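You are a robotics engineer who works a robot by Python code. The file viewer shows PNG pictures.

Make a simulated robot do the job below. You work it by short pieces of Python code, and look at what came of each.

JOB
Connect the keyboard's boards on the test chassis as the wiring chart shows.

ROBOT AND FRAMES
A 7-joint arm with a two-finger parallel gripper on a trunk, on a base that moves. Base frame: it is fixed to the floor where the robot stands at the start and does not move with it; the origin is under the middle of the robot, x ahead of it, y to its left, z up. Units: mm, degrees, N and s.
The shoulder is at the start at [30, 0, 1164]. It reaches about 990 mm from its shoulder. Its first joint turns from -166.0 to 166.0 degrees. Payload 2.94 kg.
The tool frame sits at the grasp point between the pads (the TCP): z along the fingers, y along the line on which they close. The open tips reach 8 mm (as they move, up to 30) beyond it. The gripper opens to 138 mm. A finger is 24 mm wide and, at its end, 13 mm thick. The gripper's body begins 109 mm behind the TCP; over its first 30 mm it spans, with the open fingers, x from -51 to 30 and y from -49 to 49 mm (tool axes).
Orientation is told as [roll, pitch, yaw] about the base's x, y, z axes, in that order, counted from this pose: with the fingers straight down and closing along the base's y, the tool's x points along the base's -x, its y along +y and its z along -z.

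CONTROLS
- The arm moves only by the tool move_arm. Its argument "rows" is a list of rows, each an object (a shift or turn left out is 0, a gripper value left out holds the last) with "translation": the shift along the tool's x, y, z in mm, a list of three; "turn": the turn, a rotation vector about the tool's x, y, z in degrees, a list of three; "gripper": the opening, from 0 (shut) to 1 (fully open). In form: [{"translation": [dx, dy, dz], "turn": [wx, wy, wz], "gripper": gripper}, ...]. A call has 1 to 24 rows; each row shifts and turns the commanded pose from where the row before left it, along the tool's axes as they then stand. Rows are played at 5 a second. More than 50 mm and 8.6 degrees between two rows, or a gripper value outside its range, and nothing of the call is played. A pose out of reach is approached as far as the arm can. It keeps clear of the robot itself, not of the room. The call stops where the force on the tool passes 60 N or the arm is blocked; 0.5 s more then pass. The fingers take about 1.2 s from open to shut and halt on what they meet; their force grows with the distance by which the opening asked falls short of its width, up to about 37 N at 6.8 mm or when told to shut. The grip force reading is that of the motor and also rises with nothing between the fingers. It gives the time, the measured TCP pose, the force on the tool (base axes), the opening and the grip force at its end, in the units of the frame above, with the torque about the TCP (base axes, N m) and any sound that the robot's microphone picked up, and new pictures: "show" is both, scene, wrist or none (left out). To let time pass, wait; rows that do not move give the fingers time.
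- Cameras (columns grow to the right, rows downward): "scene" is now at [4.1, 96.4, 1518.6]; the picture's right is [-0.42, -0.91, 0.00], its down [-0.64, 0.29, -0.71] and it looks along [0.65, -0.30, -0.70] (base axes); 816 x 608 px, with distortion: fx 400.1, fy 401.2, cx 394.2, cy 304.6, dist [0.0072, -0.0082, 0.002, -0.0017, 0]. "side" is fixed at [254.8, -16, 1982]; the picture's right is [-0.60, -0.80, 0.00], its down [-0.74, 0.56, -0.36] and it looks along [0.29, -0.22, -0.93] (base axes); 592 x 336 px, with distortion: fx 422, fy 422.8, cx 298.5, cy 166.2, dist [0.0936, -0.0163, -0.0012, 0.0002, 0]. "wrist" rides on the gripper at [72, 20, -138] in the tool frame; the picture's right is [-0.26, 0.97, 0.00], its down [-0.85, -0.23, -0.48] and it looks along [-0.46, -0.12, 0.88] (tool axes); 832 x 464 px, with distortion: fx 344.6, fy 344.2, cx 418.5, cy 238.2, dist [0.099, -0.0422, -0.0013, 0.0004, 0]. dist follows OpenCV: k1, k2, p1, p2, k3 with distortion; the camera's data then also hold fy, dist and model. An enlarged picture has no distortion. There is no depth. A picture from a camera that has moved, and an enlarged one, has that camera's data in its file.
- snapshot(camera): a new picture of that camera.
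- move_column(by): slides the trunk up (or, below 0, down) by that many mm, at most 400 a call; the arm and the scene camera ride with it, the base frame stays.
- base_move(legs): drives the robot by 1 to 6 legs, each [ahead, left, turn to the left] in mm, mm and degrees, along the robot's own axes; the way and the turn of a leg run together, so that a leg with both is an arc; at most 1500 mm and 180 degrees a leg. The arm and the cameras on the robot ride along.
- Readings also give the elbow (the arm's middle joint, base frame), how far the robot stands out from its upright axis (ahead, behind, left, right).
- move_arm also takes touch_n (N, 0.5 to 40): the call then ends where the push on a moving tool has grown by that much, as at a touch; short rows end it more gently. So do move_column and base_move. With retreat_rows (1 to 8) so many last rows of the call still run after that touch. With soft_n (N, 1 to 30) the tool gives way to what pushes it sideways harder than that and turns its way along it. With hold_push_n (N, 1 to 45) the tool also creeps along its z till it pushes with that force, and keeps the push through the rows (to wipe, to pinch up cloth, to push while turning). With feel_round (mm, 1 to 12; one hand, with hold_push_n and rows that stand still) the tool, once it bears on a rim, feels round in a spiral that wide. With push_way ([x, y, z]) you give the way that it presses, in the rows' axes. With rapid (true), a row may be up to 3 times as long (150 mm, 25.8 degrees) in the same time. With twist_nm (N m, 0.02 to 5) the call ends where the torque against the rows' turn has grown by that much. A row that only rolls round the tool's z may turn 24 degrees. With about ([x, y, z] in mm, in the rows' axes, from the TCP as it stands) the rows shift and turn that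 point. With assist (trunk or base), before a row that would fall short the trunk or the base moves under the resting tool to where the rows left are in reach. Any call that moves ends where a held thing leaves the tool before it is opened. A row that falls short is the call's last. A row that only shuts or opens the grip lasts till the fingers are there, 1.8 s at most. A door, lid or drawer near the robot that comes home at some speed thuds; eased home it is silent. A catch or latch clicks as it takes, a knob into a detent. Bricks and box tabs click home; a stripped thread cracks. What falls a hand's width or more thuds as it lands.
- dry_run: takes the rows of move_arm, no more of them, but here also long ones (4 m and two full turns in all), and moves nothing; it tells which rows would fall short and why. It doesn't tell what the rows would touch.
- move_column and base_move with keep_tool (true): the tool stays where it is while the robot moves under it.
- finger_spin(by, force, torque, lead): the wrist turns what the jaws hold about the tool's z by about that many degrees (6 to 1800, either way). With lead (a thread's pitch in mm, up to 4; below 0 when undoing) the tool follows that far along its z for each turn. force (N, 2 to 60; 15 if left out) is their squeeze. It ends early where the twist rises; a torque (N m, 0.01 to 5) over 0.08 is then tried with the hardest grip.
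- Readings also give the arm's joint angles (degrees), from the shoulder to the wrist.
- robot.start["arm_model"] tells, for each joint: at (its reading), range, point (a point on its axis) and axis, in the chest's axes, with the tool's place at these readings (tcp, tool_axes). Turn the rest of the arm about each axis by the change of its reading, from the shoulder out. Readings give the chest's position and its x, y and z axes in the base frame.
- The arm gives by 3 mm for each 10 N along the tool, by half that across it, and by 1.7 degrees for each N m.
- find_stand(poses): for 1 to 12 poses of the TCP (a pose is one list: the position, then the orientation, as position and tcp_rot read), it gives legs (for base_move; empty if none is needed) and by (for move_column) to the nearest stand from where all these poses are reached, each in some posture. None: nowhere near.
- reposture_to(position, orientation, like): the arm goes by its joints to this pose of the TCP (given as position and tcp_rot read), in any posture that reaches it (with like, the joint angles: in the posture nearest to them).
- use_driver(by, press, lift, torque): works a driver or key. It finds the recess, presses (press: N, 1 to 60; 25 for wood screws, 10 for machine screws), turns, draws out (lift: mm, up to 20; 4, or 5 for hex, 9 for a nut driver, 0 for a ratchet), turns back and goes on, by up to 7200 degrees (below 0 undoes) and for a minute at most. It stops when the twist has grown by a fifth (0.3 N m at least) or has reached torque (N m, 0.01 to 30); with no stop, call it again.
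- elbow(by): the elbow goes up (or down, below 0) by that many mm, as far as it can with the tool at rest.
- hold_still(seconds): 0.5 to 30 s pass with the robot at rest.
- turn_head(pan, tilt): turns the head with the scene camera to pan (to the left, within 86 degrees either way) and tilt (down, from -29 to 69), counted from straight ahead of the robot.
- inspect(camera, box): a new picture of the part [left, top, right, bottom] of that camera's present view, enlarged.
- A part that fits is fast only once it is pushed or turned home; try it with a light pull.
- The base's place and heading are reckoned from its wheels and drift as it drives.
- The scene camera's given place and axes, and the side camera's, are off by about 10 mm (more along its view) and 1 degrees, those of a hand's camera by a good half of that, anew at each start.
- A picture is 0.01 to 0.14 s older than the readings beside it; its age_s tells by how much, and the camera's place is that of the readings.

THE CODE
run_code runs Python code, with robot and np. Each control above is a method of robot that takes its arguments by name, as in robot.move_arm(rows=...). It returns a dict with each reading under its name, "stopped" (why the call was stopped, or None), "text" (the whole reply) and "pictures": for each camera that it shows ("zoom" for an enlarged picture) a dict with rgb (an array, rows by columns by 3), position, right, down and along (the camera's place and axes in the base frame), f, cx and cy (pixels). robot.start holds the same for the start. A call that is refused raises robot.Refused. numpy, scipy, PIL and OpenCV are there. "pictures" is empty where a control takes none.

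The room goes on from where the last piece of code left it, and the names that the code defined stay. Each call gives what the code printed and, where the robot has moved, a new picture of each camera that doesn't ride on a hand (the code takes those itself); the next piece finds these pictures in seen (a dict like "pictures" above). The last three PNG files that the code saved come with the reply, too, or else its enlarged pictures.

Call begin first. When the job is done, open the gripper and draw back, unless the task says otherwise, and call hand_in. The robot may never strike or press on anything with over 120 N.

Request:
begin()

```text
The code runs in /workdir/runs/start0.
time_s: 0.0
position: [237.7, -248.4, 1135.3]
tcp_rot: [0.0, 0.0, 0.0]
force: [-0.2, 0.5, 0.3]
moment: [-0.03, 0.01, 0.01]
finger_gap: 137.8
finger_force: 0.1
joint angles: [54.1, -6.5, 3.6, 121.7, 0.4, 64.8, -50.7]
elbow: [28.4, 4.2, 1526.5]
trunk travel left (down, up): [-385.0, 69.0]
robot x, y, heading: [0.2, -1.9, -0.0]
stands out: [289.0, 283.0, 283.0, 342.0]
chest position: [0.1, 0.2, 1163.6]
chest axes: [[1.0, 0.0, 0.0], [0.0, 1.0, 0.0], [0.0, 0.0, 1.0]]
head pan, tilt: [-24.7, 44.5]
at 0 s; pictures: scene, side
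```

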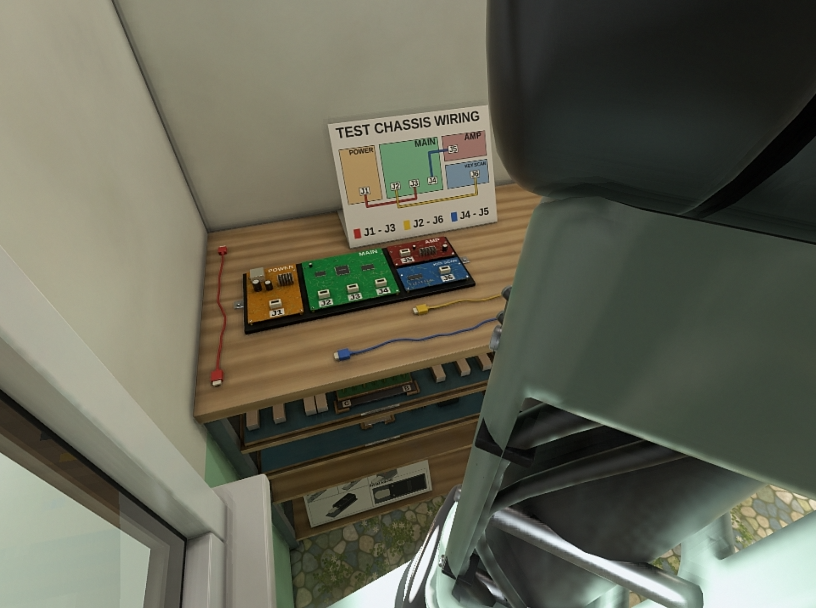

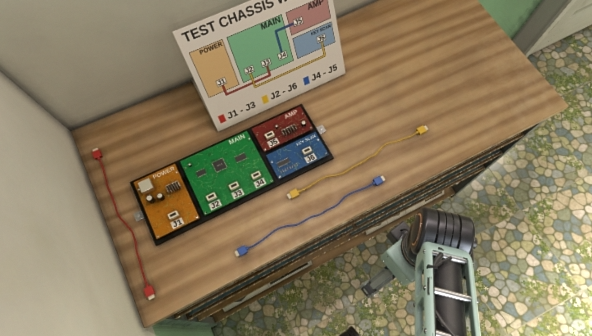

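```python
print({k:(v if k!='pictures' else list(v)) for k,v in robot.start.items()})
for k,p in robot.start['pictures'].items():
    print(k,{a:b for a,b in p.items() if a!='rgb'})
robot.inspect(camera='scene',box=[320,95,510,255])
robot.inspect(camera='scene',box=[230,220,490,350])
robot.inspect(camera='side',box=[120,90,340,260])
```

```text
{'stopped': None, 'text': 'time_s: 0.0\nposition: [237.7, -248.4, 1135.3]\ntcp_rot: [0.0, 0.0, 0.0]\nforce: [-0.2, 0.5, 0.3]\nmoment: [-0.03, 0.01, 0.01]\nfinger_gap: 137.8\nfinger_force: 0.1\njoint angles: [54.1, -6.5, 3.6, 121.7, 0.4, 64.8, -50.7]\nelbow: [28.4, 4.2, 1526.5]\ntrunk travel left (down, up): [-385.0, 69.0]\nrobot x, y, heading: [0.2, -1.9, -0.0]\nstands out: [289.0, 283.0, 283.0, 342.0]\nchest position: [0.1, 0.2, 1163.6]\nchest axes: [[1.0, 0.0, 0.0], [0.0, 1.0, 0.0], [0.0, 0.0, 1.0]]\nhead pan, tilt: [-24.7, 44.5]', 'time_s': 0.0, 'position': [237.7, -248.4, 1135.3], 'tcp_rot': [0.0, 0.0, 0.0], 'force': [-0.2, 0.5, 0.3], 'moment': [-0.03, 0.01, 0.01], 'finger_gap': 137.8, 'finger_force': 0.1, 'joint angles': [54.1, -6.5, 3.6, 121.7, 0.4, 64.8, -50.7], 'elbow': [28.4, 4.2, 1526.5], 'trunk travel left (down, up)': [-385.0, 69.0], 'robot x, y, heading': [0.2, -1.9, -0.0], 'stands out': [289.0, 283.0, 283.0, 342.0], 'chest position': [0.1, 0.2, 1163.6], 'chest axes': [[1.0, 0.0, 0.0], [0.0, 1.0, 0.0], [0.0, 0.0, 1.0]], 'head pan, tilt': [-24.7, 44.5], 'pictures': ['scene', 'wrist', 'side'], 'arm_model': {'at': [54.1, -6.55, 3.62, 121.7, 0.45, 64.84, -50.7], 'range': [[-164.0, 164.0], [-84.0, 118.0], [-147.0, 147.0], [2.0, 147.0], [-164.0, 164.0], [-115.0, 115.0], [-172.0, 172.0]], 'point': [[30.0, 0.0, -140.0], [30.0, 0.0, 0.0], [22.8, 10.0, 107.3], [27.6, 7.0, 361.5], [101.2, -82.5, 344.9], [237.6, -249.2, 243.6],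 [237.6, -249.2, 173.6]], 'axis': [[0.0, 0.0, -1.0], [0.8101, 0.5863, 0.0], [-0.0669, 0.0924, 0.9935], [0.7717, 0.636, -0.0072], [0.5733, -0.7004, -0.4253], [0.7738, 0.6334, -0.0001], [-0.0001, 0.0, -1.0]], 'slides': [False, False, False, False, False, False, False], 'tcp': [237.6, -249.2, -28.4], 'tool_axes': [[-1.0, 0.0, 0.0001], [0.0, 1.0, 0.0], [-0.0001, 0.0, -1.0]]}}
scene {'position': array([   4.1,   96.4, 1518.6]), 'right': array([-0.4178, -0.9085,  0.    ]), 'down': array([-0.6366,  0.2927, -0.7134]), 'along': array([ 0.6482, -0.2981, -0.7007]), 'f': 400.1, 'cx': 394.2, 'cy': 304.6, 'fy': 401.2, 'dist': array([ 0.0072, -0.0082,  0.002 , -0.0017,  0.    ]), 'model': 'radial', 'age_s': 0.043}
wrist {'position': array([ 165.7, -229.7, 1274. ]), 'right': array([ 2.620e-01,  9.651e-01, -1.000e-04]), 'down': array([ 0.8486, -0.2303,  0.4763]), 'along': array([ 0.4596, -0.1249, -0.8794]), 'f': 344.6, 'cx': 418.5, 'cy': 238.2, 'fy': 344.2, 'dist': array([ 0.099 , -0.0422, -0.0013,  0.0004,  0.    ]), 'model': 'radial', 'age_s': 0.022}
side {'position': array([ 254.8,  -16. , 1982. ]), 'right': array([-0.6027, -0.798 ,  0.    ]), 'down': array([-0.7437,  0.5617, -0.3624]), 'along': array([ 0.2892, -0.2184, -0.932 ]), 'f': 422.0, 'cx': 298.5, 'cy': 166.2, 'fy': 422.8, 'dist': array([ 0.0936, -0.0163, -0.0012,  0.0002,  0.    ]), 'model': 'radial', 'age_s': 0.03}
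at 0 s; pictures: 002_zoom.png, 003_zoom.png, 004_zoom.png
```

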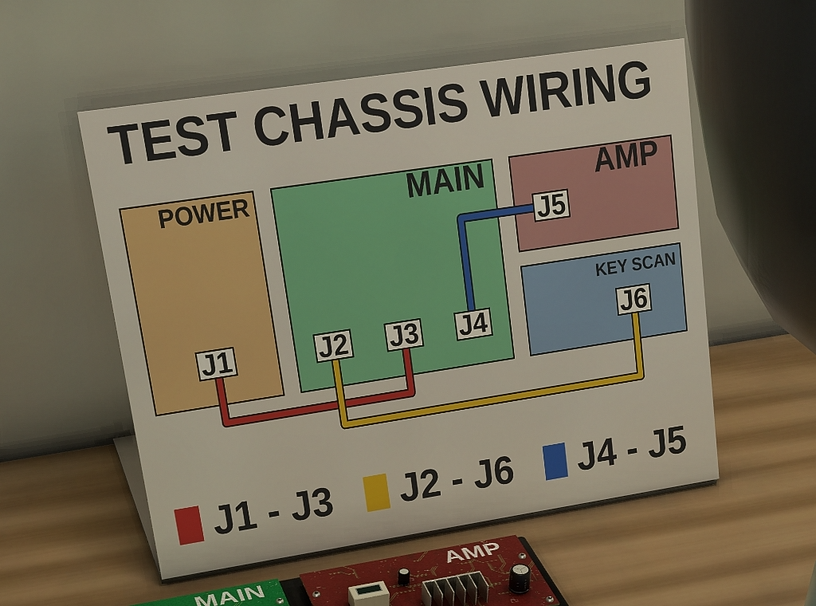

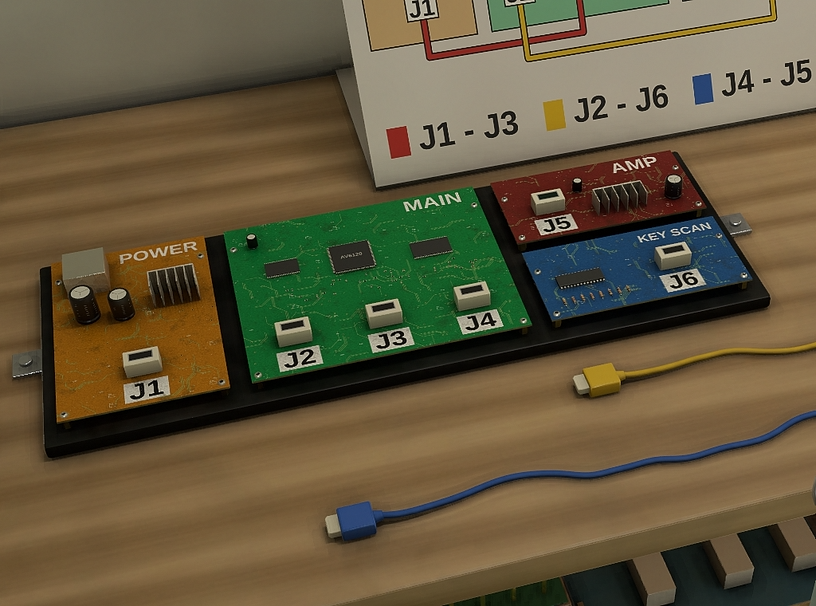

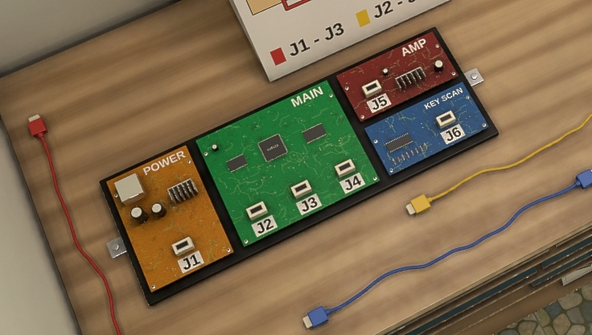

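```python
import cv2, numpy as np
from PIL import Image
from scipy.spatial.transform import Rotation as Rot
np.set_printoptions(precision=2,suppress=True,linewidth=150)
def K_of(p):
    return np.array([[p['f'],0,p['cx']],[0,p.get('fy',p['f']),p['cy']],[0,0,1.]])
def ray(p,uv):
    d=p.get('dist',None)
    d=np.zeros(5) if d is None else np.array(d,float)
    x=cv2.undistortPoints(np.array([[uv]],float),K_of(p),d)[0,0]
    v=x[0]*np.array(p['right'])+x[1]*np.array(p['down'])+np.array(p['along'])
    return np.array(p['position'],float),v/np.linalg.norm(v)
def onz(p,uv,z):
    o,v=ray(p,uv); return o+v*(z-o[2])/v[2]
def tri(obs):
    A=np.zeros((3,3));b=np.zeros(3);rs=[]
    for p,uv in obs:
        o,v=ray(p,uv);M=np.eye(3)-np.outer(v,v);A+=M;b+=M@o;rs.append((o,M))
    X=np.linalg.solve(A,b)
    return X,[round(float(np.linalg.norm(M@(X-o))),2) for o,M in rs]
def proj(p,X):
    X=np.atleast_2d(np.array(X,float))-np.array(p['position'])
    c=np.stack([X@np.array(p['right']),X@np.array(p['down']),X@np.array(p['along'])],1)
    d=p.get('dist',None)
    d=np.zeros(5) if d is None else np.array(d,float)
    return cv2.projectPoints(c,np.zeros(3),np.zeros(3),K_of(p),d)[0][:,0]
S=robot.start['pictures']
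for n,a,b in [('J1',(275,303),(174,215)),('J2',(323,293),(214,196)),('J3',(352,287),(236,186)),('J4',(381,282),(258,175)),('J5',(406,252),(271,134)),('J6',(446,269),(309,149)),
 ('redfar',(222,250),(97,153)),('rednear',(216,377),(149,291)),('blueL',(343,354),(241,250)),('yelL',(421,309),(293,193)),('tablecorner',(194,417),(143,328)),('tablefar',(207,233),(72,129))]:
    print(n,*tri([(S['scene'],a),(S['side'],b)]))
Image.fromarray(S['wrist']['rgb']).save('w.png')
```

```text
J1 [670.18  70.98 918.88] [0.32, 0.32]
J2 [650.58 -34.11 924.01] [3.88, 3.88]
J3 [636.71 -95.58 929.63] [2.86, 2.86]
J4 [ 627.63 -160.17  927.66] [2.09, 2.09]
J5 [ 704.38 -258.77  927.17] [1.32, 1.32]
J6 [ 605.23 -314.09  928.96] [1.88, 1.88]
redfar [961.9  149.68 886.04] [1.16, 1.16]
rednear [554.04 217.9  885.37] [1.28, 1.28]
blueL [496.7  -17.08 896.43] [1.89, 1.89]
yelL [ 536.53 -211.44  903.9 ] [0.91, 0.91]
tablecorner [490.86 269.31 874.97] [4.2, 4.2]
tablefar [1077.01  174.5   874.75] [4.32, 4.32]
at 0 s; pictures: w.png
```

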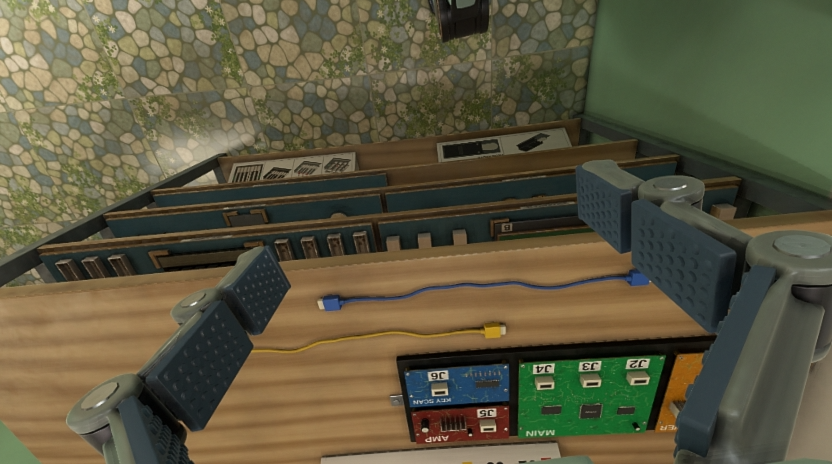

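```python
R0=np.diag([-1.,1,-1])
def Rrpy(rpy): return Rot.from_euler('xyz',rpy,degrees=True).as_matrix()@R0
def rpy_of(R): return Rot.from_matrix(R@R0).as_euler('xyz',degrees=True)
ST={'r':robot.start}
def upd(r):
    ST['r']=r; return r
def cur():
    r=ST['r']; return np.array(r['position'],float),Rrpy(r['tcp_rot'])
def brief(r=None):
    r=r or ST['r']
    print('t',r['time_s'],'pos',r['position'],'rot',r['tcp_rot'],'F',r['force'],'M',r['moment'],'gap',r['finger_gap'],r['finger_force'],'q',r['joint angles'],'elb',r['elbow'],'STOP' if r['stopped'] else '',r['stopped'] or '')
    for k in r:
        if 'sound' in k or 'heard' in k: print('   ',k,r[k])
def mkrows(p0,Ra,p1,Rb,step=40,astep=7.5,grip=None,n=None):
    rv=Rot.from_matrix(Ra.T@Rb).as_rotvec()
    if n is None: n=max(1,int(np.ceil(max(np.linalg.norm(p1-p0)/step,np.degrees(np.linalg.norm(rv))/astep))))
    rows=[];R=Ra.copy();dR=Rot.from_rotvec(rv/n).as_matrix()
    for i in range(n):
        row={'translation':[float(x) for x in R.T@((p1-p0)/n)],'turn':[float(x) for x in np.degrees(rv/n)]}
        if grip is not None: row['gripper']=float(grip)
        rows.append(row);R=R@dR
    return rows
def goto(p=None,R=None,step=40,astep=7.5,grip=None,quiet=False,**kw):
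    p0,Ra=cur()
    p=p0 if p is None else np.array(p,float)
    R=Ra if R is None else (Rrpy(R) if np.ndim(R)==1 else R)
    rows=mkrows(p0,Ra,p,R,step,astep,grip)
    for i in range(0,len(rows),24):
        r=upd(robot.move_arm(rows=rows[i:i+24],**kw))
        if r['stopped']: break
    if not quiet or r['stopped']: brief(r)
    return r
def dry(p,R):
    p0,Ra=cur(); R=Rrpy(R) if np.ndim(R)==1 else R
    rows=mkrows(p0,Ra,np.array(p,float),R,n=12)
    return robot.dry_run(rows=rows)['text']
def snap(cam='wrist',save=None):
    r=robot.snapshot(camera=cam); p=r['pictures'][cam]
    p['tp'],p['tR']=cur()
    if save: Image.fromarray(p['rgb']).save(save)
    return p
def zoom(cam,box,save=None):
    r=robot.inspect(camera=cam,box=[int(round(b)) for b in box]); p=r['pictures']['zoom']
    p['tp'],p['tR']=cur()
    if save: Image.fromarray(p['rgb']).save(save)
    return p
print(dry([560,-150,1080],[0,0,-10]))
r=goto([560,-150,1080],[0,0,-10])
print(r['text'])
w1=snap('wrist','w1.png')
print({a:b for a,b in w1.items() if a!='rgb'})
```

```text
every row is in reach
t 2.3 pos [558.7, -151.4, 1080.0] rot [0.0, 0.0, -10.0] F [0.4, 0.2, 0.1] M [-0.01, -0.02, 0.01] gap 137.8 0.0 q [25.6, 31.7, 14.4, 81.5, -8.1, 67.9, -0.2] elb [228.6, -85.9, 1456.1]  
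time_s: 2.3
position: [558.7, -151.4, 1080.0]
tcp_rot: [0.0, 0.0, -10.0]
force: [0.4, 0.2, 0.1]
moment: [-0.01, -0.02, 0.01]
finger_gap: 137.8
finger_force: 0.0
joint angles: [25.6, 31.7, 14.4, 81.5, -8.1, 67.9, -0.2]
elbow: [228.6, -85.9, 1456.1]
joints allow a turn about the tool's z of: [210.0, -200.0]
trunk travel left (down, up): [-385.0, 69.0]
robot x, y, heading: [0.2, -1.9, -0.0]
stands out: [613.0, 283.0, 283.0, 283.0]
chest position: [-0.1, 0.2, 1163.6]
chest axes: [[1.0, 0.0, 0.0003], [0.0, 1.0, 0.0], [-0.0003, 0.0, 1.0]]
head pan, tilt: [-24.7, 44.5]
{'position': array([ 491.9, -119.2, 1219.7]), 'right': array([ 0.43,  0.9 , -0.  ]), 'down': array([ 0.8 , -0.38,  0.47]), 'along': array([ 0.43, -0.2 , -0.88]), 'f': 344.6, 'cx': 418.5, 'cy': 238.2, 'fy': 344.2, 'dist': array([ 0.1 , -0.04, -0.  ,  0.  ,  0.  ]), 'model': 'radial', 'age_s': 0.027, 'tp': array([ 558.7, -151.4, 1080. ]), 'tR': array([[-0.98,  0.17,  0.  ],
       [ 0.17,  0.98,  0.  ],
       [ 0.  ,  0.  , -1.  ]])}
at 2 s; pictures: scene, side, w1.png
```

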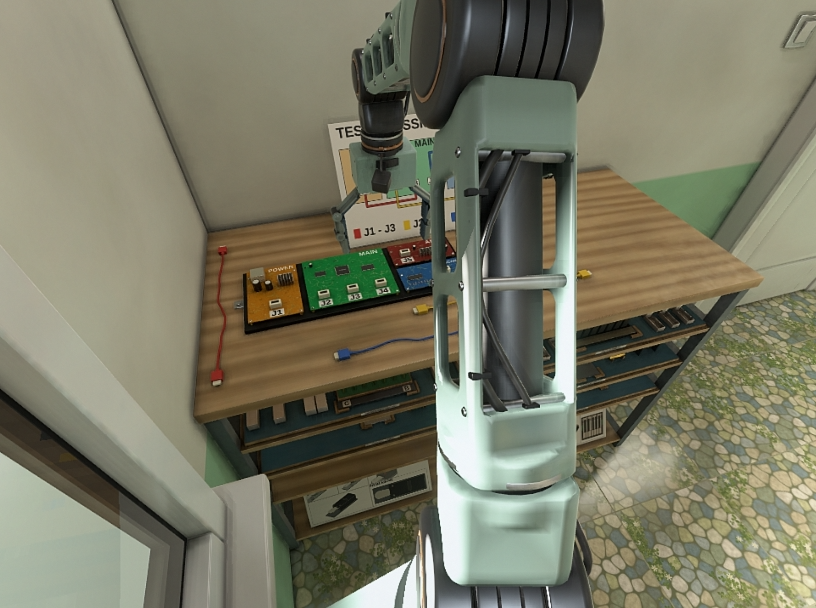

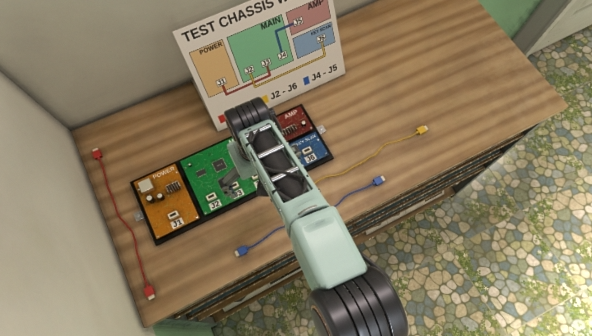

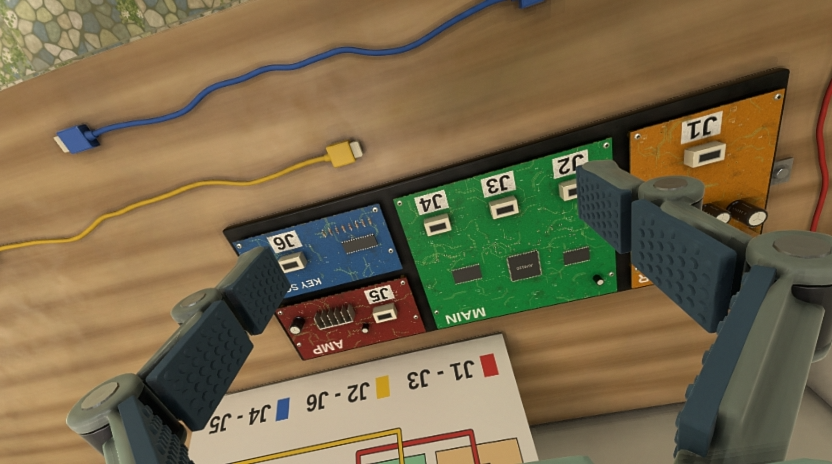

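```python
z1=zoom('wrist',[410,165,550,245],'z1.png')
z2=zoom('wrist',[285,115,405,185],'z2.png')
z3=zoom('wrist',[20,105,140,175],'z3.png')
print({a:b for a,b in z1.items() if a!='rgb'})
```

```text
{'position': array([ 491.9, -119.2, 1219.7]), 'right': array([ 0.43,  0.9 , -0.  ]), 'down': array([ 0.8 , -0.38,  0.47]), 'along': array([ 0.43, -0.2 , -0.88]), 'f': 1991.7, 'cx': 65.6, 'cy': 421.3, 'age_s': 0.027, 'tp': array([ 558.7, -151.4, 1080. ]), 'tR': array([[-0.98,  0.17,  0.  ],
       [ 0.17,  0.98,  0.  ],
       [ 0.  ,  0.  , -1.  ]])}
at 2 s; pictures: z1.png, z2.png, z3.png
```

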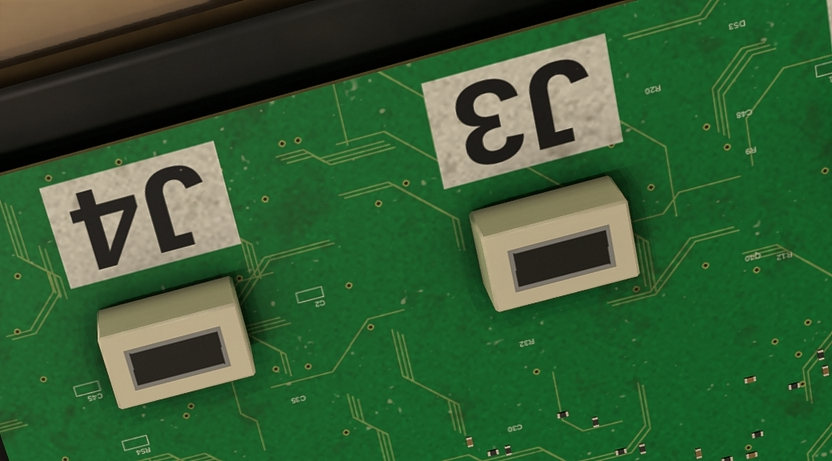

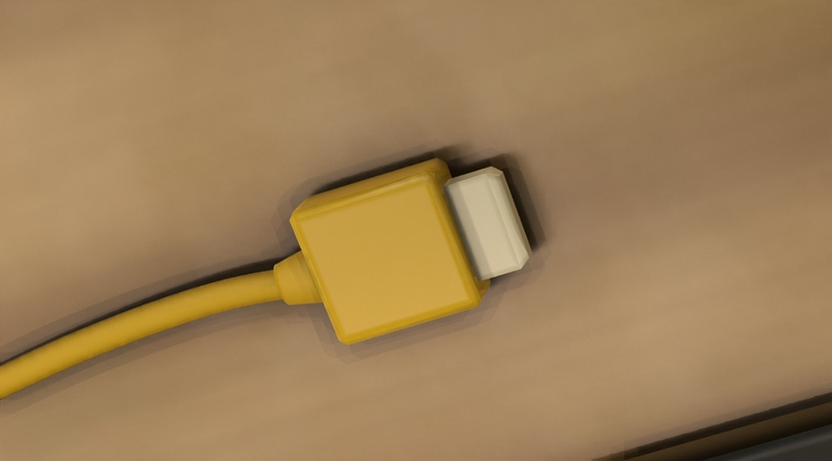

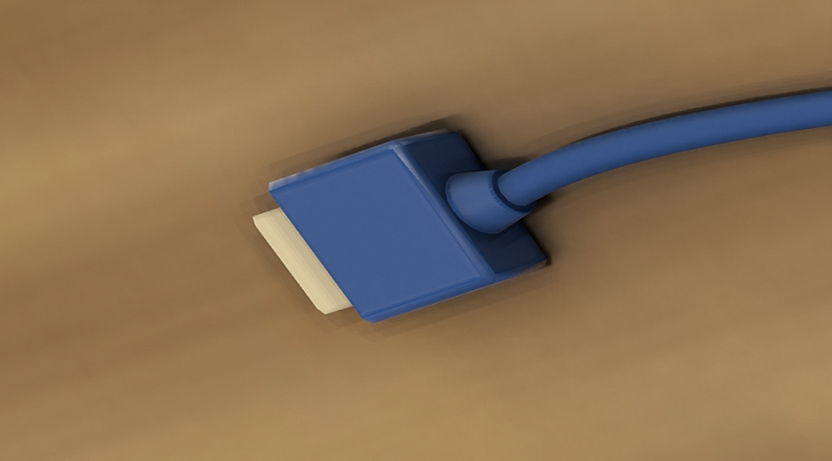

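```python
SO={'J1':[670.2,71,925],'J2':[650.6,-34.1,925],'J3':[636.7,-95.6,925],'J4':[627.6,-160.2,925],'J5':[704.4,-258.8,925],'J6':[605.2,-314.1,925]}
for k,uv in {'J1':(709,157),'J3':(505,210),'J4':(438,226),'J5':(386,316),'J6':(291,264)}.items():
    print(k,onz(w1,uv,925),onz(w1,uv,915))
def zoomat(cam,pfull,X,hw=70,save=None):
    u,v=proj(pfull,X)[0]; H,W=pfull['rgb'].shape[:2]; hh=hw*H/W
    if not(0<u<W and 0<v<H): return None
    u=min(max(u,hw),W-hw); v=min(max(v,hh),H-hh)
    return zoom(cam,[u-hw,v-hh,u+hw,v+hh],save)
views=[]
def grab():
    w=snap(); zs={}
    for k,X in SO.items():
        z=zoomat('wrist',w,X)
        if z is not None: zs[k]=z
    views.append((w,zs)); return w
grab()
for p,o in [([600,-60,1020],[0,0,-10]),([600,-230,1020],[0,0,10]),([590,-150,1020],[0,-30,-10]),([590,-30,1020],[0,-30,10])]:
    goto(p,o); grab()
def sheet(ims,cols,fn,scale=0.5):
    ims=[cv2.resize(i,None,fx=scale,fy=scale,interpolation=cv2.INTER_AREA) for i in ims]
    h=max(i.shape[0] for i in ims);w=max(i.shape[1] for i in ims)
    rows=(len(ims)+cols-1)//cols;o=np.zeros((rows*h,cols*w,3),np.uint8)
    for n,i in enumerate(ims): o[(n//cols)*h:(n//cols)*h+i.shape[0],(n%cols)*w:(n%cols)*w+i.shape[1]]=i
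    Image.fromarray(o).save(fn)
sheet([v[0]['rgb'] for v in views[1:]],2,'a.png',0.8)
sheet([z['rgb'] for v in views for z in v[1].values()],6,'b.png',0.28)
```

```text
J1 [669.07  62.   925.  ] [675.08  68.15 915.  ]
J3 [ 642.71 -102.28  925.  ] [ 647.82 -101.7   915.  ]
J4 [ 631.32 -164.74  925.  ] [ 636.05 -166.29  915.  ]
J5 [ 708.06 -261.11  925.  ] [ 715.4  -265.93  915.  ]
J6 [ 607.47 -315.    925.  ] [ 611.39 -321.64  915.  ]
t 3.4 pos [599.9, -59.6, 1020.8] rot [-0.3, 0.1, -10.1] F [-0.7, 0.5, -0.7] M [0.01, -0.01, -0.01] gap 137.8 0.1 q [16.1, 39.1, 15.9, 79.8, -11.3, 62.9, 11.7] elb [276.3, -60.5, 1420.6]  
t 5.0 pos [599.9, -228.0, 1019.4] rot [0.4, -0.2, 10.1] F [1.0, 0.1, 0.4] M [0.01, -0.01, 0.0] gap 137.8 0.0 q [32.0, 46.4, 18.0, 67.2, -13.3, 68.6, -24.5] elb [274.9, -140.2, 1386.9]  
t 6.5 pos [592.5, -151.7, 1019.8] rot [-0.2, -30.0, -10.1] F [-0.1, 0.5, -0.4] M [0.03, 0.0, -0.02] gap 137.8 0.0 q [27.5, 24.2, 13.2, 111.6, -8.4, 15.1, 0.8] elb [192.1, -73.1, 1478.4]  
t 7.7 pos [589.2, -29.3, 1019.9] rot [-0.2, -30.2, 10.0] F [0.0, 0.4, 0.0] M [-0.02, -0.02, -0.03] gap 137.8 0.1 q [29.7, 23.5, 26.9, 115.4, -7.6, 14.3, -10.6] elb [188.6, -70.2, 1479.2]
at 8 s; pictures: scene, side, a.png, b.png
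```

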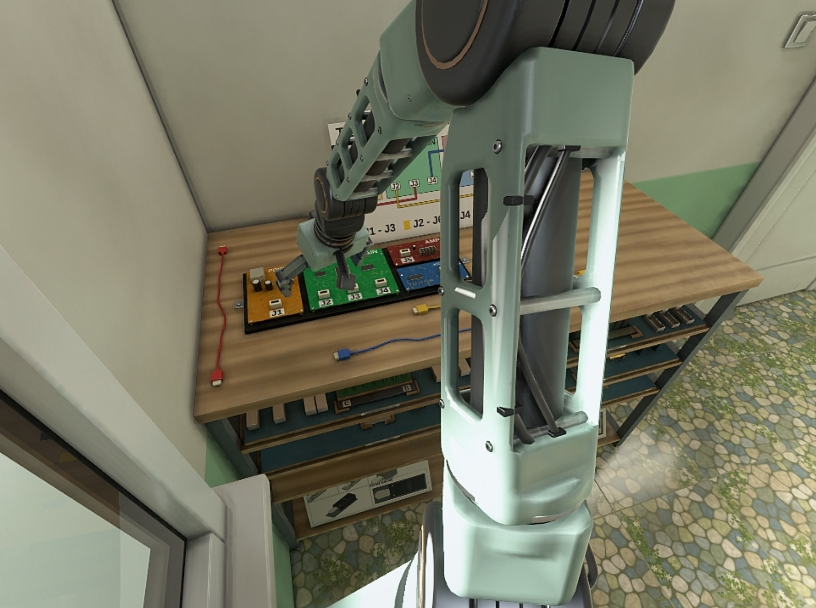

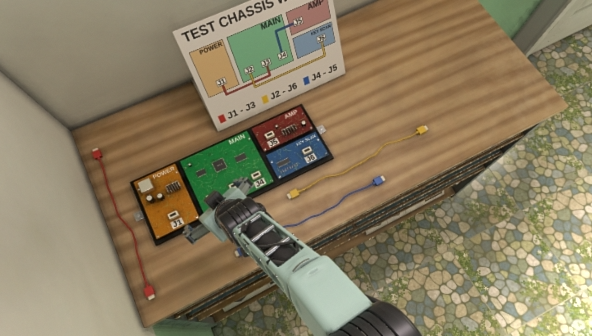

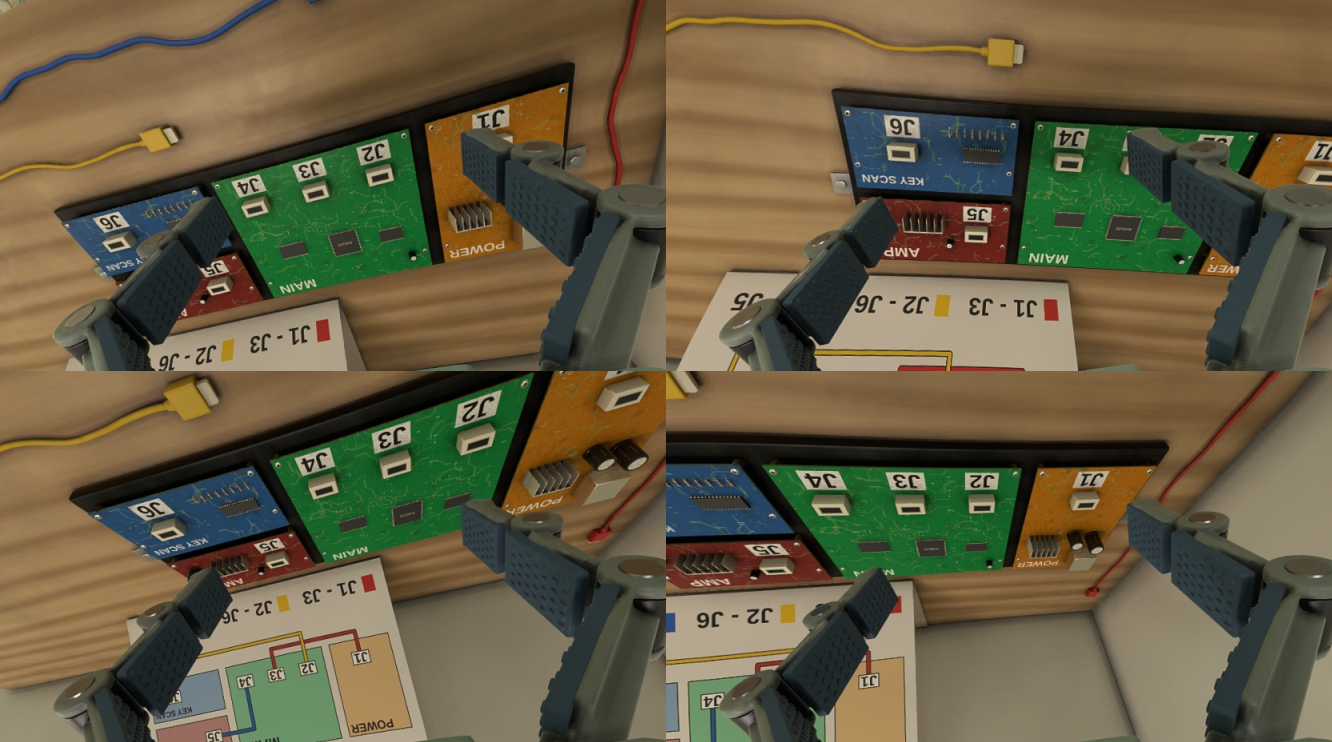

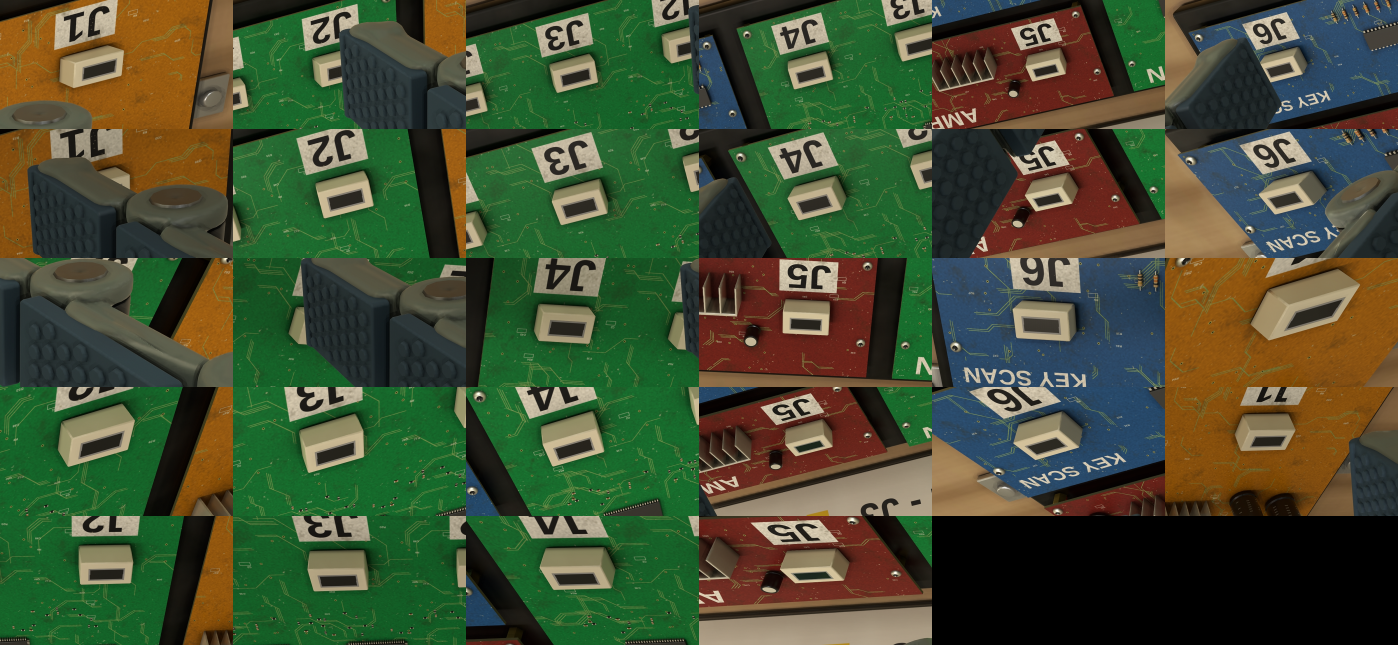

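```python
for p,o in [([620,-80,1030],[0,0,-70]),([620,-230,1030],[0,10,-90]),([620,-160,1030],[0,0,-10]),([620,-120,1030],[0,0,60]),([620,-20,1030],[0,10,70])]:
    goto(p,o); grab()
goto([580,-120,1050],[0,0,-10]);grab()
for w,_ in views:
    Rc=np.stack([w['right'],w['down'],w['along']],1)
    print(w['tR'].T@(w['position']-w['tp']),Rot.from_matrix(w['tR'].T@Rc).as_rotvec(degrees=True))
def slot(z,X):
    u,v=proj(z,X)[0]
    g=cv2.GaussianBlur(z['rgb'],(0,0),1.0).astype(int)
    mx=g.max(2)
    m=(mx<62).astype(np.uint8)
    n,lab,st,ce=cv2.connectedComponentsWithStats(m)
    best=None
    for i in range(1,n):
        if not 500<st[i,4]<20000: continue
        mi=(lab==i).astype(np.uint8)
        ring=cv2.dilate(mi,np.ones((31,31),np.uint8))-cv2.dilate(mi,np.ones((21,21),np.uint8))
        px=g[ring>0]
        fr=np.mean((px[:,0]>90)&(px[:,1]>85)&(px[:,2]>55))
        d=np.hypot(ce[i,0]-u,ce[i,1]-v)
        c=max(cv2.findContours(mi,cv2.RETR_EXTERNAL,cv2.CHAIN_APPROX_NONE)[0],key=len)
        sol=cv2.contourArea(c)/max(1,cv2.contourArea(cv2.convexHull(c)))
        if fr>0.85 and d<150 and sol>0.9 and (best is None or d<best[0]): best=(d,ce[i],mi)
    return best
obs=[];ims=[]
for vi,(w,zs) in enumerate(views):
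    for k,z in zs.items():
        b=slot(z,SO[k])
        if b is None: continue
        im=z['rgb'].copy(); im[b[2]>0]=(255,0,255)
        u,v=b[1].astype(int); im=cv2.copyMakeBorder(im,150,150,150,150,0)[v+50:v+250,u+10:u+290].copy()
        cv2.putText(im,f'{len(obs)} {vi}{k}',(3,25),0,0.9,(255,255,0),2)
        ims.append(im);obs.append((vi,k,z,b[1],b[2]))
sheet(ims,9,'b.png',0.55)
```

```text
t 10.6 pos [619.8, -81.3, 1029.7] rot [0.0, 0.5, -69.9] F [0.3, 0.5, -0.3] M [-0.02, 0.0, -0.02] gap 137.8 0.0 q [7.1, 41.1, -1.4, 73.0, 1.3, 66.1, 61.1] elb [290.4, -32.6, 1416.6]  
t 11.8 pos [619.9, -230.1, 1032.7] rot [0.3, 9.8, -89.8] F [-0.6, 0.7, 0.3] M [-0.05, -0.02, 0.02] gap 137.8 0.1 q [23.7, 51.9, -3.2, 53.7, 11.7, 78.8, 61.4] elb [307.3, -122.5, 1362.5]  
t 14.5 pos [621.9, -158.5, 1027.5] rot [-0.3, 0.2, -9.9] F [-0.1, 0.0, 0.4] M [0.01, -0.01, 0.0] gap 137.8 0.2 q [21.1, 44.6, 10.9, 67.8, -8.6, 68.6, -0.2] elb [285.5, -94.9, 1397.8]  
t 16.9 pos [619.8, -120.3, 1032.7] rot [0.1, 0.1, 60.3] F [1.3, -0.4, -0.6] M [0.01, 0.0, 0.01] gap 137.8 0.1 q [26.1, 44.3, 25.3, 70.9, -18.6, 68.8, -60.7] elb [281.2, -108.3, 1400.4]  
t 17.9 pos [620.7, -20.7, 1029.9] rot [0.0, 9.7, 69.7] F [-0.4, -0.1, 0.1] M [0.05, 0.0, 0.03] gap 137.8 0.1 q [11.2, 45.1, 23.3, 70.1, -26.1, 73.6, -54.5] elb [303.4, -42.5, 1396.9]  
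t 20.5 pos [579.6, -120.7, 1049.4] rot [0.3, -0.1, -10.4] F [0.2, -0.4, 0.1] M [0.02, 0.08, 0.0] gap 137.8 0.1 q [19.7, 34.8, 11.1, 81.2, -6.8, 64.6, 2.7] elb [252.1, -73.4, 1440.4]  
[  71.38   20.11 -139.7 ] [-19.77 -25.97 102.88]
[  71.63   20.28 -139.08] [-19.83 -25.94 102.74]
[  71.76   18.51 -138.73] [-19.89 -25.77 102.78]
[  72.86   19.71 -138.67] [-19.79 -26.   102.79]
[  71.5    18.78 -137.94] [-19.94 -25.91 102.7 ]
[  72.99   18.92 -139.37] [-20.11 -26.02 102.64]
[  72.     19.28 -136.84] [-19.94 -25.97 102.81]
[  73.92   18.74 -137.84] [-19.87 -26.06 102.59]
[  72.93   20.71 -136.74] [-20.16 -26.16 102.94]
[  72.45   20.17 -138.47] [-19.77 -26.02 102.65]
[  72.91   19.84 -139.73] [-19.79 -26.05 102.78]
at 21 s; pictures: scene, side, b.png
```

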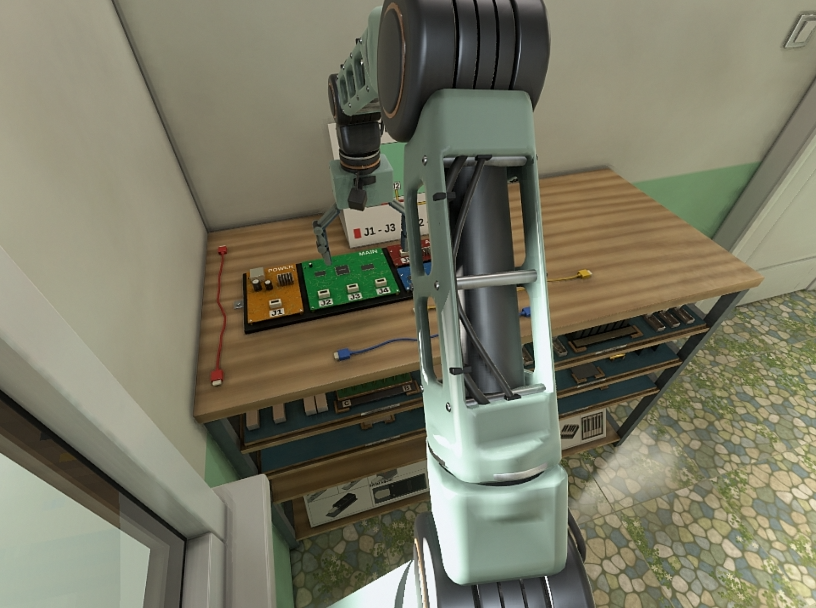

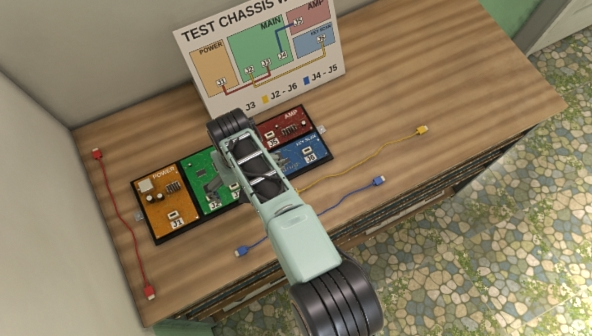

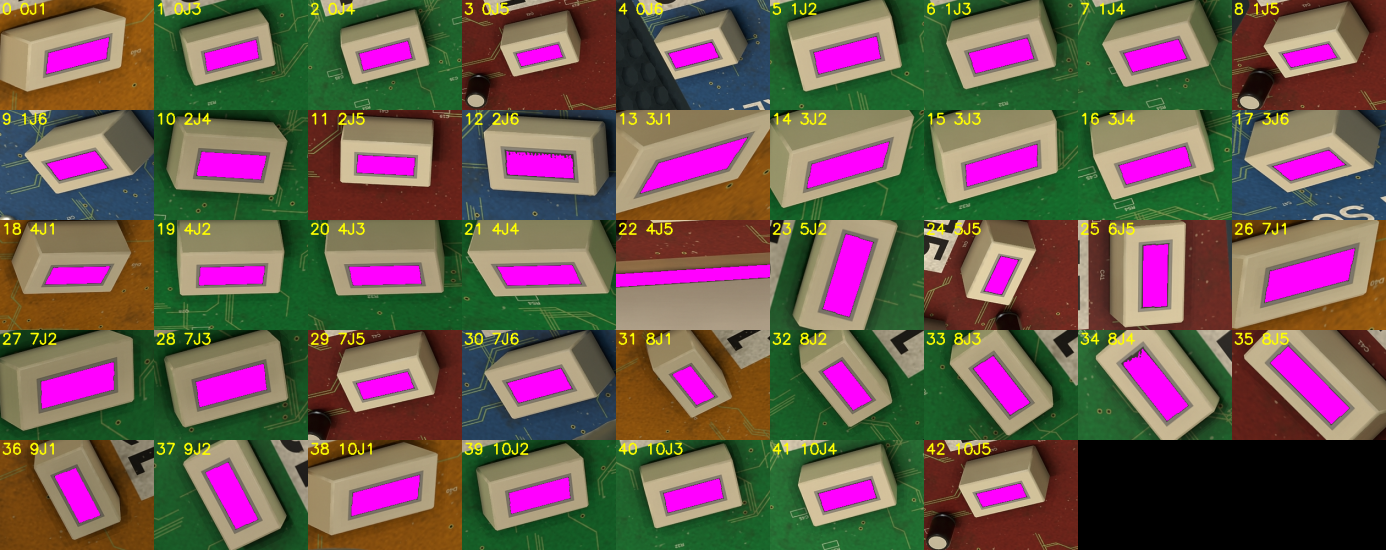

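```python
from scipy.optimize import least_squares
ob=[o for i,o in enumerate(obs) if i not in (22,12,34)]
keys=list(SO)
def orth(M):
    U,_,Vt=np.linalg.svd(M);return U@Vt
def camR(p): return orth(np.stack([p['right'],p['down'],p['along']],1))
tc=np.mean([w['tR'].T@(w['position']-w['tp']) for w,_ in views],0)
Rtc=orth(np.mean([w['tR'].T@camR(w) for w,_ in views],0))
def resid(x,mode):
    dR=Rot.from_rotvec(x[:3],degrees=True).as_matrix();dt=x[3:6];P=x[6:].reshape(-1,3);out=[]
    for vi,k,z,uv,_ in ob:
        if mode=='cam': Rc=camR(z);pc=np.array(z['position'])
        else: Rc=z['tR']@Rtc;pc=z['tp']+z['tR']@tc
        pc=pc+Rc@dt;Rc=Rc@dR
        c=Rc.T@(P[keys.index(k)]-pc)
        out+=list((c[:2]/c[2]-(uv-[z['cx'],z['cy']])/z['f'])*c[2])
    return np.array(out)
for mode in ('tcp','cam'):
    s=least_squares(resid,np.r_[np.zeros(6),np.ravel([SO[k] for k in keys])],args=(mode,))
    print(mode,np.std(s.fun),s.x[:6]);print(s.x[6:].reshape(-1,3))
print(np.sqrt(np.diag(np.linalg.inv(s.jac.T@s.jac)))*np.std(s.fun))
print(s.fun.reshape(-1,2).T, tc)
```

```text
tcp 0.516192316617367 [ 0.57  0.39  0.2  -2.61  0.61  5.74]
[[ 672.51   66.25  913.81]
 [ 655.65  -38.25  913.94]
 [ 645.05 -102.47  914.1 ]
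 [ 634.17 -166.44  914.32]
 [ 710.43 -264.89  913.6 ]
 [ 609.52 -316.92  915.77]]
cam 0.4134414814887288 [ 1.33 -0.06  0.41 -1.03  4.24  5.64]
[[ 672.56   65.08  914.39]
 [ 655.47  -38.7   914.3 ]
 [ 644.26 -102.8   915.01]
 [ 634.18 -167.13  913.92]
 [ 709.24 -265.95  912.68]
 [ 608.18 -318.82  914.57]]
[0.1  0.09 0.06 0.5  0.57 0.35 0.42 0.44 0.59 0.27 0.21 0.55 0.34 0.22 0.63 0.35 0.27 0.61 0.38 0.34 0.71 0.45 0.79 0.85]
[[-0.19  0.31  0.25  0.31  0.73  0.06 -0.08  0.21  0.24  0.19  0.14 -0.04 -0.61 -0.29 -0.11 -0.38 -0.52  0.19 -0.1  -0.53 -0.89 -0.43 -0.41 -0.9
   0.12  0.22  0.17 -0.31 -0.35  0.2  -0.44 -0.21 -0.56  0.55  0.41  0.    0.61  0.77  0.86  0.82]
 [-0.15  0.02  0.31  0.44  0.14 -0.34 -0.49 -0.38 -0.49 -0.67  0.16  0.19  0.08  0.3   0.31  0.28  0.39  0.04  0.01 -0.04 -0.4  -0.3  -0.55 -0.13
   0.42  0.64  0.33  1.04  0.34  0.52 -0.07 -0.46 -0.69 -0.06 -0.45 -0.23 -0.04 -0.21  0.04  0.13]] [  72.39   19.55 -138.46]
at 21 s; pictures: none, as the robot has not moved
```

```python
def quad(mi):
    c=max(cv2.findContours(mi,cv2.RETR_EXTERNAL,cv2.CHAIN_APPROX_NONE)[0],key=len)
    h=cv2.convexHull(c)
    for e in np.arange(2,30,1.):
        a=cv2.approxPolyDP(h,e,True)
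        if len(a)<=4: break
    a=a[:,0].astype(float);pts=c[:,0].astype(float);L=[];ce=a.mean(0)
    for i in range(4):
        p,q=a[i],a[(i+1)%4];d=(q-p)/np.linalg.norm(q-p);n=np.array([-d[1],d[0]])
        t=(pts-p)@d/np.linalg.norm(q-p);m=(t>0.12)&(t<0.88)&(abs((pts-p)@n)<4)
        c0=pts[m].mean(0);dd=np.linalg.svd(pts[m]-c0)[2][0];n=np.array([-dd[1],dd[0]])
        if n@(c0-ce)<0:n=-n
        L.append((n,n@c0+0.5))
    return np.array([np.linalg.solve(np.array([L[i][0],L[(i+1)%4][0]]),[L[i][1],L[(i+1)%4][1]]) for i in range(4)])
def ax(yaw):
    a=np.radians(yaw);return np.array([np.cos(a),np.sin(a),0]),np.array([-np.sin(a),np.cos(a),0])
SG=np.array([[1,1],[1,-1],[-1,-1],[-1,1]])
def order(z,q):
    W=np.array([onz(z,u,914) for u in q]);W-=W.mean(0);ex,ey=ax(-9.5)
    return np.array([q[np.argmax(s[0]*W@ex*2+s[1]*W@ey)] for s in SG])
QO=[(vi,k,z,order(z,quad(mi))) for vi,k,z,uv,mi in ob]
nv=len(views)
def unpack(x):
    return x[:3],x[3:6],x[6:18].reshape(6,2),x[18],x[19],x[20],x[21],x[22:].reshape(nv,6)
def res2(x):
    dr,dt,P,zs,yaw,hw,hl,V=unpack(x);dR=Rot.from_rotvec(dr,degrees=True).as_matrix();ex,ey=ax(yaw);out=[];cams=[]
    for i,(w,_) in enumerate(views):
        Rt=Rot.from_rotvec(V[i,:3],degrees=True).as_matrix()@w['tR'];pt=w['tp']+V[i,3:]
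        Rc=Rt@Rtc;pc=pt+Rt@tc
        out+=list(V[i,:3]/0.15)+list(V[i,3:]/0.9)
        out+=list(Rot.from_matrix(Rc@camR(w).T).as_rotvec(degrees=True)/0.12)+list((pc-w['position'])/0.7)
        cams.append((pc+Rc@dt,Rc@dR))
    for vi,k,z,q in QO:
        pc,Rc=cams[vi];X=np.r_[P[keys.index(k)],zs]+SG[:,:1]*hw*ex+SG[:,1:]*hl*ey
        c=(X-pc)@Rc
        out+=list(((c[:,:2]/c[:,2:]*z['f']+[z['cx'],z['cy']])-q).ravel()/0.8)
    return np.array(out)
x0=np.r_[s.x[:6],s.x[6:].reshape(-1,3)[:,:2].ravel(),914,-9.5,2.5,8,np.zeros(6*nv)]
s2=least_squares(res2,x0)
dr,dt,P,zs,yaw,hw,hl,V=unpack(s2.x)
print(dr,dt,zs,yaw,hw,hl);print(P);print(V)
print('pix rms',np.std(s2.fun[12*nv:])*0.8,'prior',s2.fun[:12*nv].reshape(nv,12).std(0))
print(np.sqrt(np.diag(np.linalg.inv(s2.jac.T@s2.jac)))[:22])
ex,ey=ax(yaw);print((P-P[2])@ex[:2],(P-P[2])@ey[:2])
```

```text
[ 0.69 -0.12  0.27] [-0.52  1.62  4.47] 914.3052115513566 -9.80254345214752 2.930591187711748 7.533070937669337
[[ 672.88   65.53]
 [ 655.76  -38.45]
 [ 645.28 -102.77]
 [ 634.68 -167.09]
 [ 710.03 -265.92]
 [ 609.52 -320.55]]
[[ 0.02  0.07 -0.08  0.79  0.41  0.71]
 [ 0.11  0.06  0.01  0.82  0.67 -0.52]
 [ 0.08  0.04 -0.01  0.85 -0.68  0.3 ]
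 [-0.   -0.01 -0.03 -0.63 -0.28  0.53]
 [-0.01  0.01  0.06  0.51 -0.17  0.4 ]
 [-0.05 -0.06  0.11 -0.34  0.33  0.31]
 [-0.   -0.02 -0.04 -0.4   0.18 -0.7 ]
 [-0.08 -0.06  0.1  -0.97 -0.95  0.49]
 [ 0.09 -0.08 -0.13 -0.61 -0.29 -1.  ]
 [-0.1  -0.01  0.05 -0.67 -0.23 -0.66]
 [-0.11  0.   -0.04 -0.17  0.94  0.31]]
pix rms 0.9418127606648921 prior [0.49 0.31 0.48 0.72 0.6  0.64 0.58 0.41 0.31 0.42 0.55 1.04]
[0.06 0.09 0.1  0.41 0.54 0.97 0.53 0.6  0.37 0.37 0.32 0.3  0.32 0.33 0.53 0.54 0.5  0.64 0.91 0.13 0.01 0.02]
[-1.45 -0.62  0.    0.51 91.59  1.84] [ 170.54   65.17    0.    -65.19 -149.75 -220.69]
at 21 s; pictures: none, as the robot has not moved
```

```python
YAW=-9.33;EX,EY=ax(YAW);UP=np.array([0,0,1.])
SO={k:np.r_[P[i],zs] for i,k in enumerate(keys)}
TC=tc+Rtc@dt; RTC=Rtc@Rot.from_rotvec(dr,degrees=True).as_matrix()
CMD={'p':views[-1][0]['tp']+V[-1,3:],'R':Rot.from_rotvec(V[-1,:3],degrees=True).as_matrix()@views[-1][0]['tR']}
def meas():
    r=ST['r']; return np.array(r['position'],float),Rrpy(r['tcp_rot'])
def cur(): return CMD['p'].copy(),CMD['R'].copy()
def resync():
    CMD['p'],CMD['R']=meas()
def goto(p=None,R=None,step=40,astep=7.5,grip=None,quiet=False,n=None,**kw):
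    p0,Ra=cur()
    p=p0 if p is None else np.array(p,float)
    R=Ra if R is None else (Rrpy(R) if np.ndim(R)==1 else R)
    rows=mkrows(p0,Ra,p,R,step,astep,grip,n)
    for i in range(0,len(rows),24):
        r=upd(robot.move_arm(rows=rows[i:i+24],**kw))
        if r['stopped']: break
    pm,Rm=meas();e=pm-p;er=Rot.from_matrix(Rm@R.T).as_rotvec(degrees=True)
    if r['stopped'] or np.linalg.norm(e)>8 or np.linalg.norm(er)>3 or 'hold_push_n' in kw or 'soft_n' in kw:
        resync(); print('RESYNC',e,er); print(r['text'].split('time_s')[0])
    else: CMD['p'],CMD['R']=p.copy(),R.copy()
    if not quiet or r['stopped']: brief(r); print('    err',e,er)
    return r
def setgrip(mm):
    r=upd(robot.move_arm(rows=[{'gripper':float(mm/138.)}])); brief(r); return r
def fix(p,intool=False,tp=None,tR=None):
    # wrist picture with the calibrated mount, in the base frame or in the tool frame
    q=dict(p)
    if intool: pc,Rc=TC,RTC
    else:
        tp=p['tp'] if tp is None else tp; tR=p['tR'] if tR is None else tR
        pc,Rc=tp+tR@TC,tR@RTC
    q['position']=pc;q['right'],q['down'],q['along']=Rc.T
    return q
def onplane(p,uv,n,d):
    o,v=ray(p,uv);n=np.array(n,float);return o+v*(d-n@o)/(n@v)
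setgrip(36)
g36=zoom('wrist',[300,100,540,234],'g36.png')
setgrip(22)
g22=zoom('wrist',[300,100,540,234],'g22.png')
zoom('scene',[300,130,430,270],'sg.png');
```

```text
t 21.9 pos [579.2, -120.9, 1049.5] rot [-0.2, 0.1, -10.1] F [-0.1, 0.3, 0.1] M [-0.02, 0.0, -0.01] gap 35.6 0.1 q [19.5, 34.8, 10.9, 81.1, -7.1, 64.8, 2.7] elb [252.6, -70.3, 1441.6]  
t 22.6 pos [579.2, -120.8, 1049.5] rot [-0.2, 0.1, -10.1] F [-0.2, 0.8, -0.5] M [0.01, 0.01, 0.02] gap 21.6 0.5 q [19.5, 34.8, 10.9, 81.1, -7.1, 64.8, 2.7] elb [252.6, -70.3, 1441.6]
at 23 s; pictures: scene, side, g36.png, g22.png, sg.png
```

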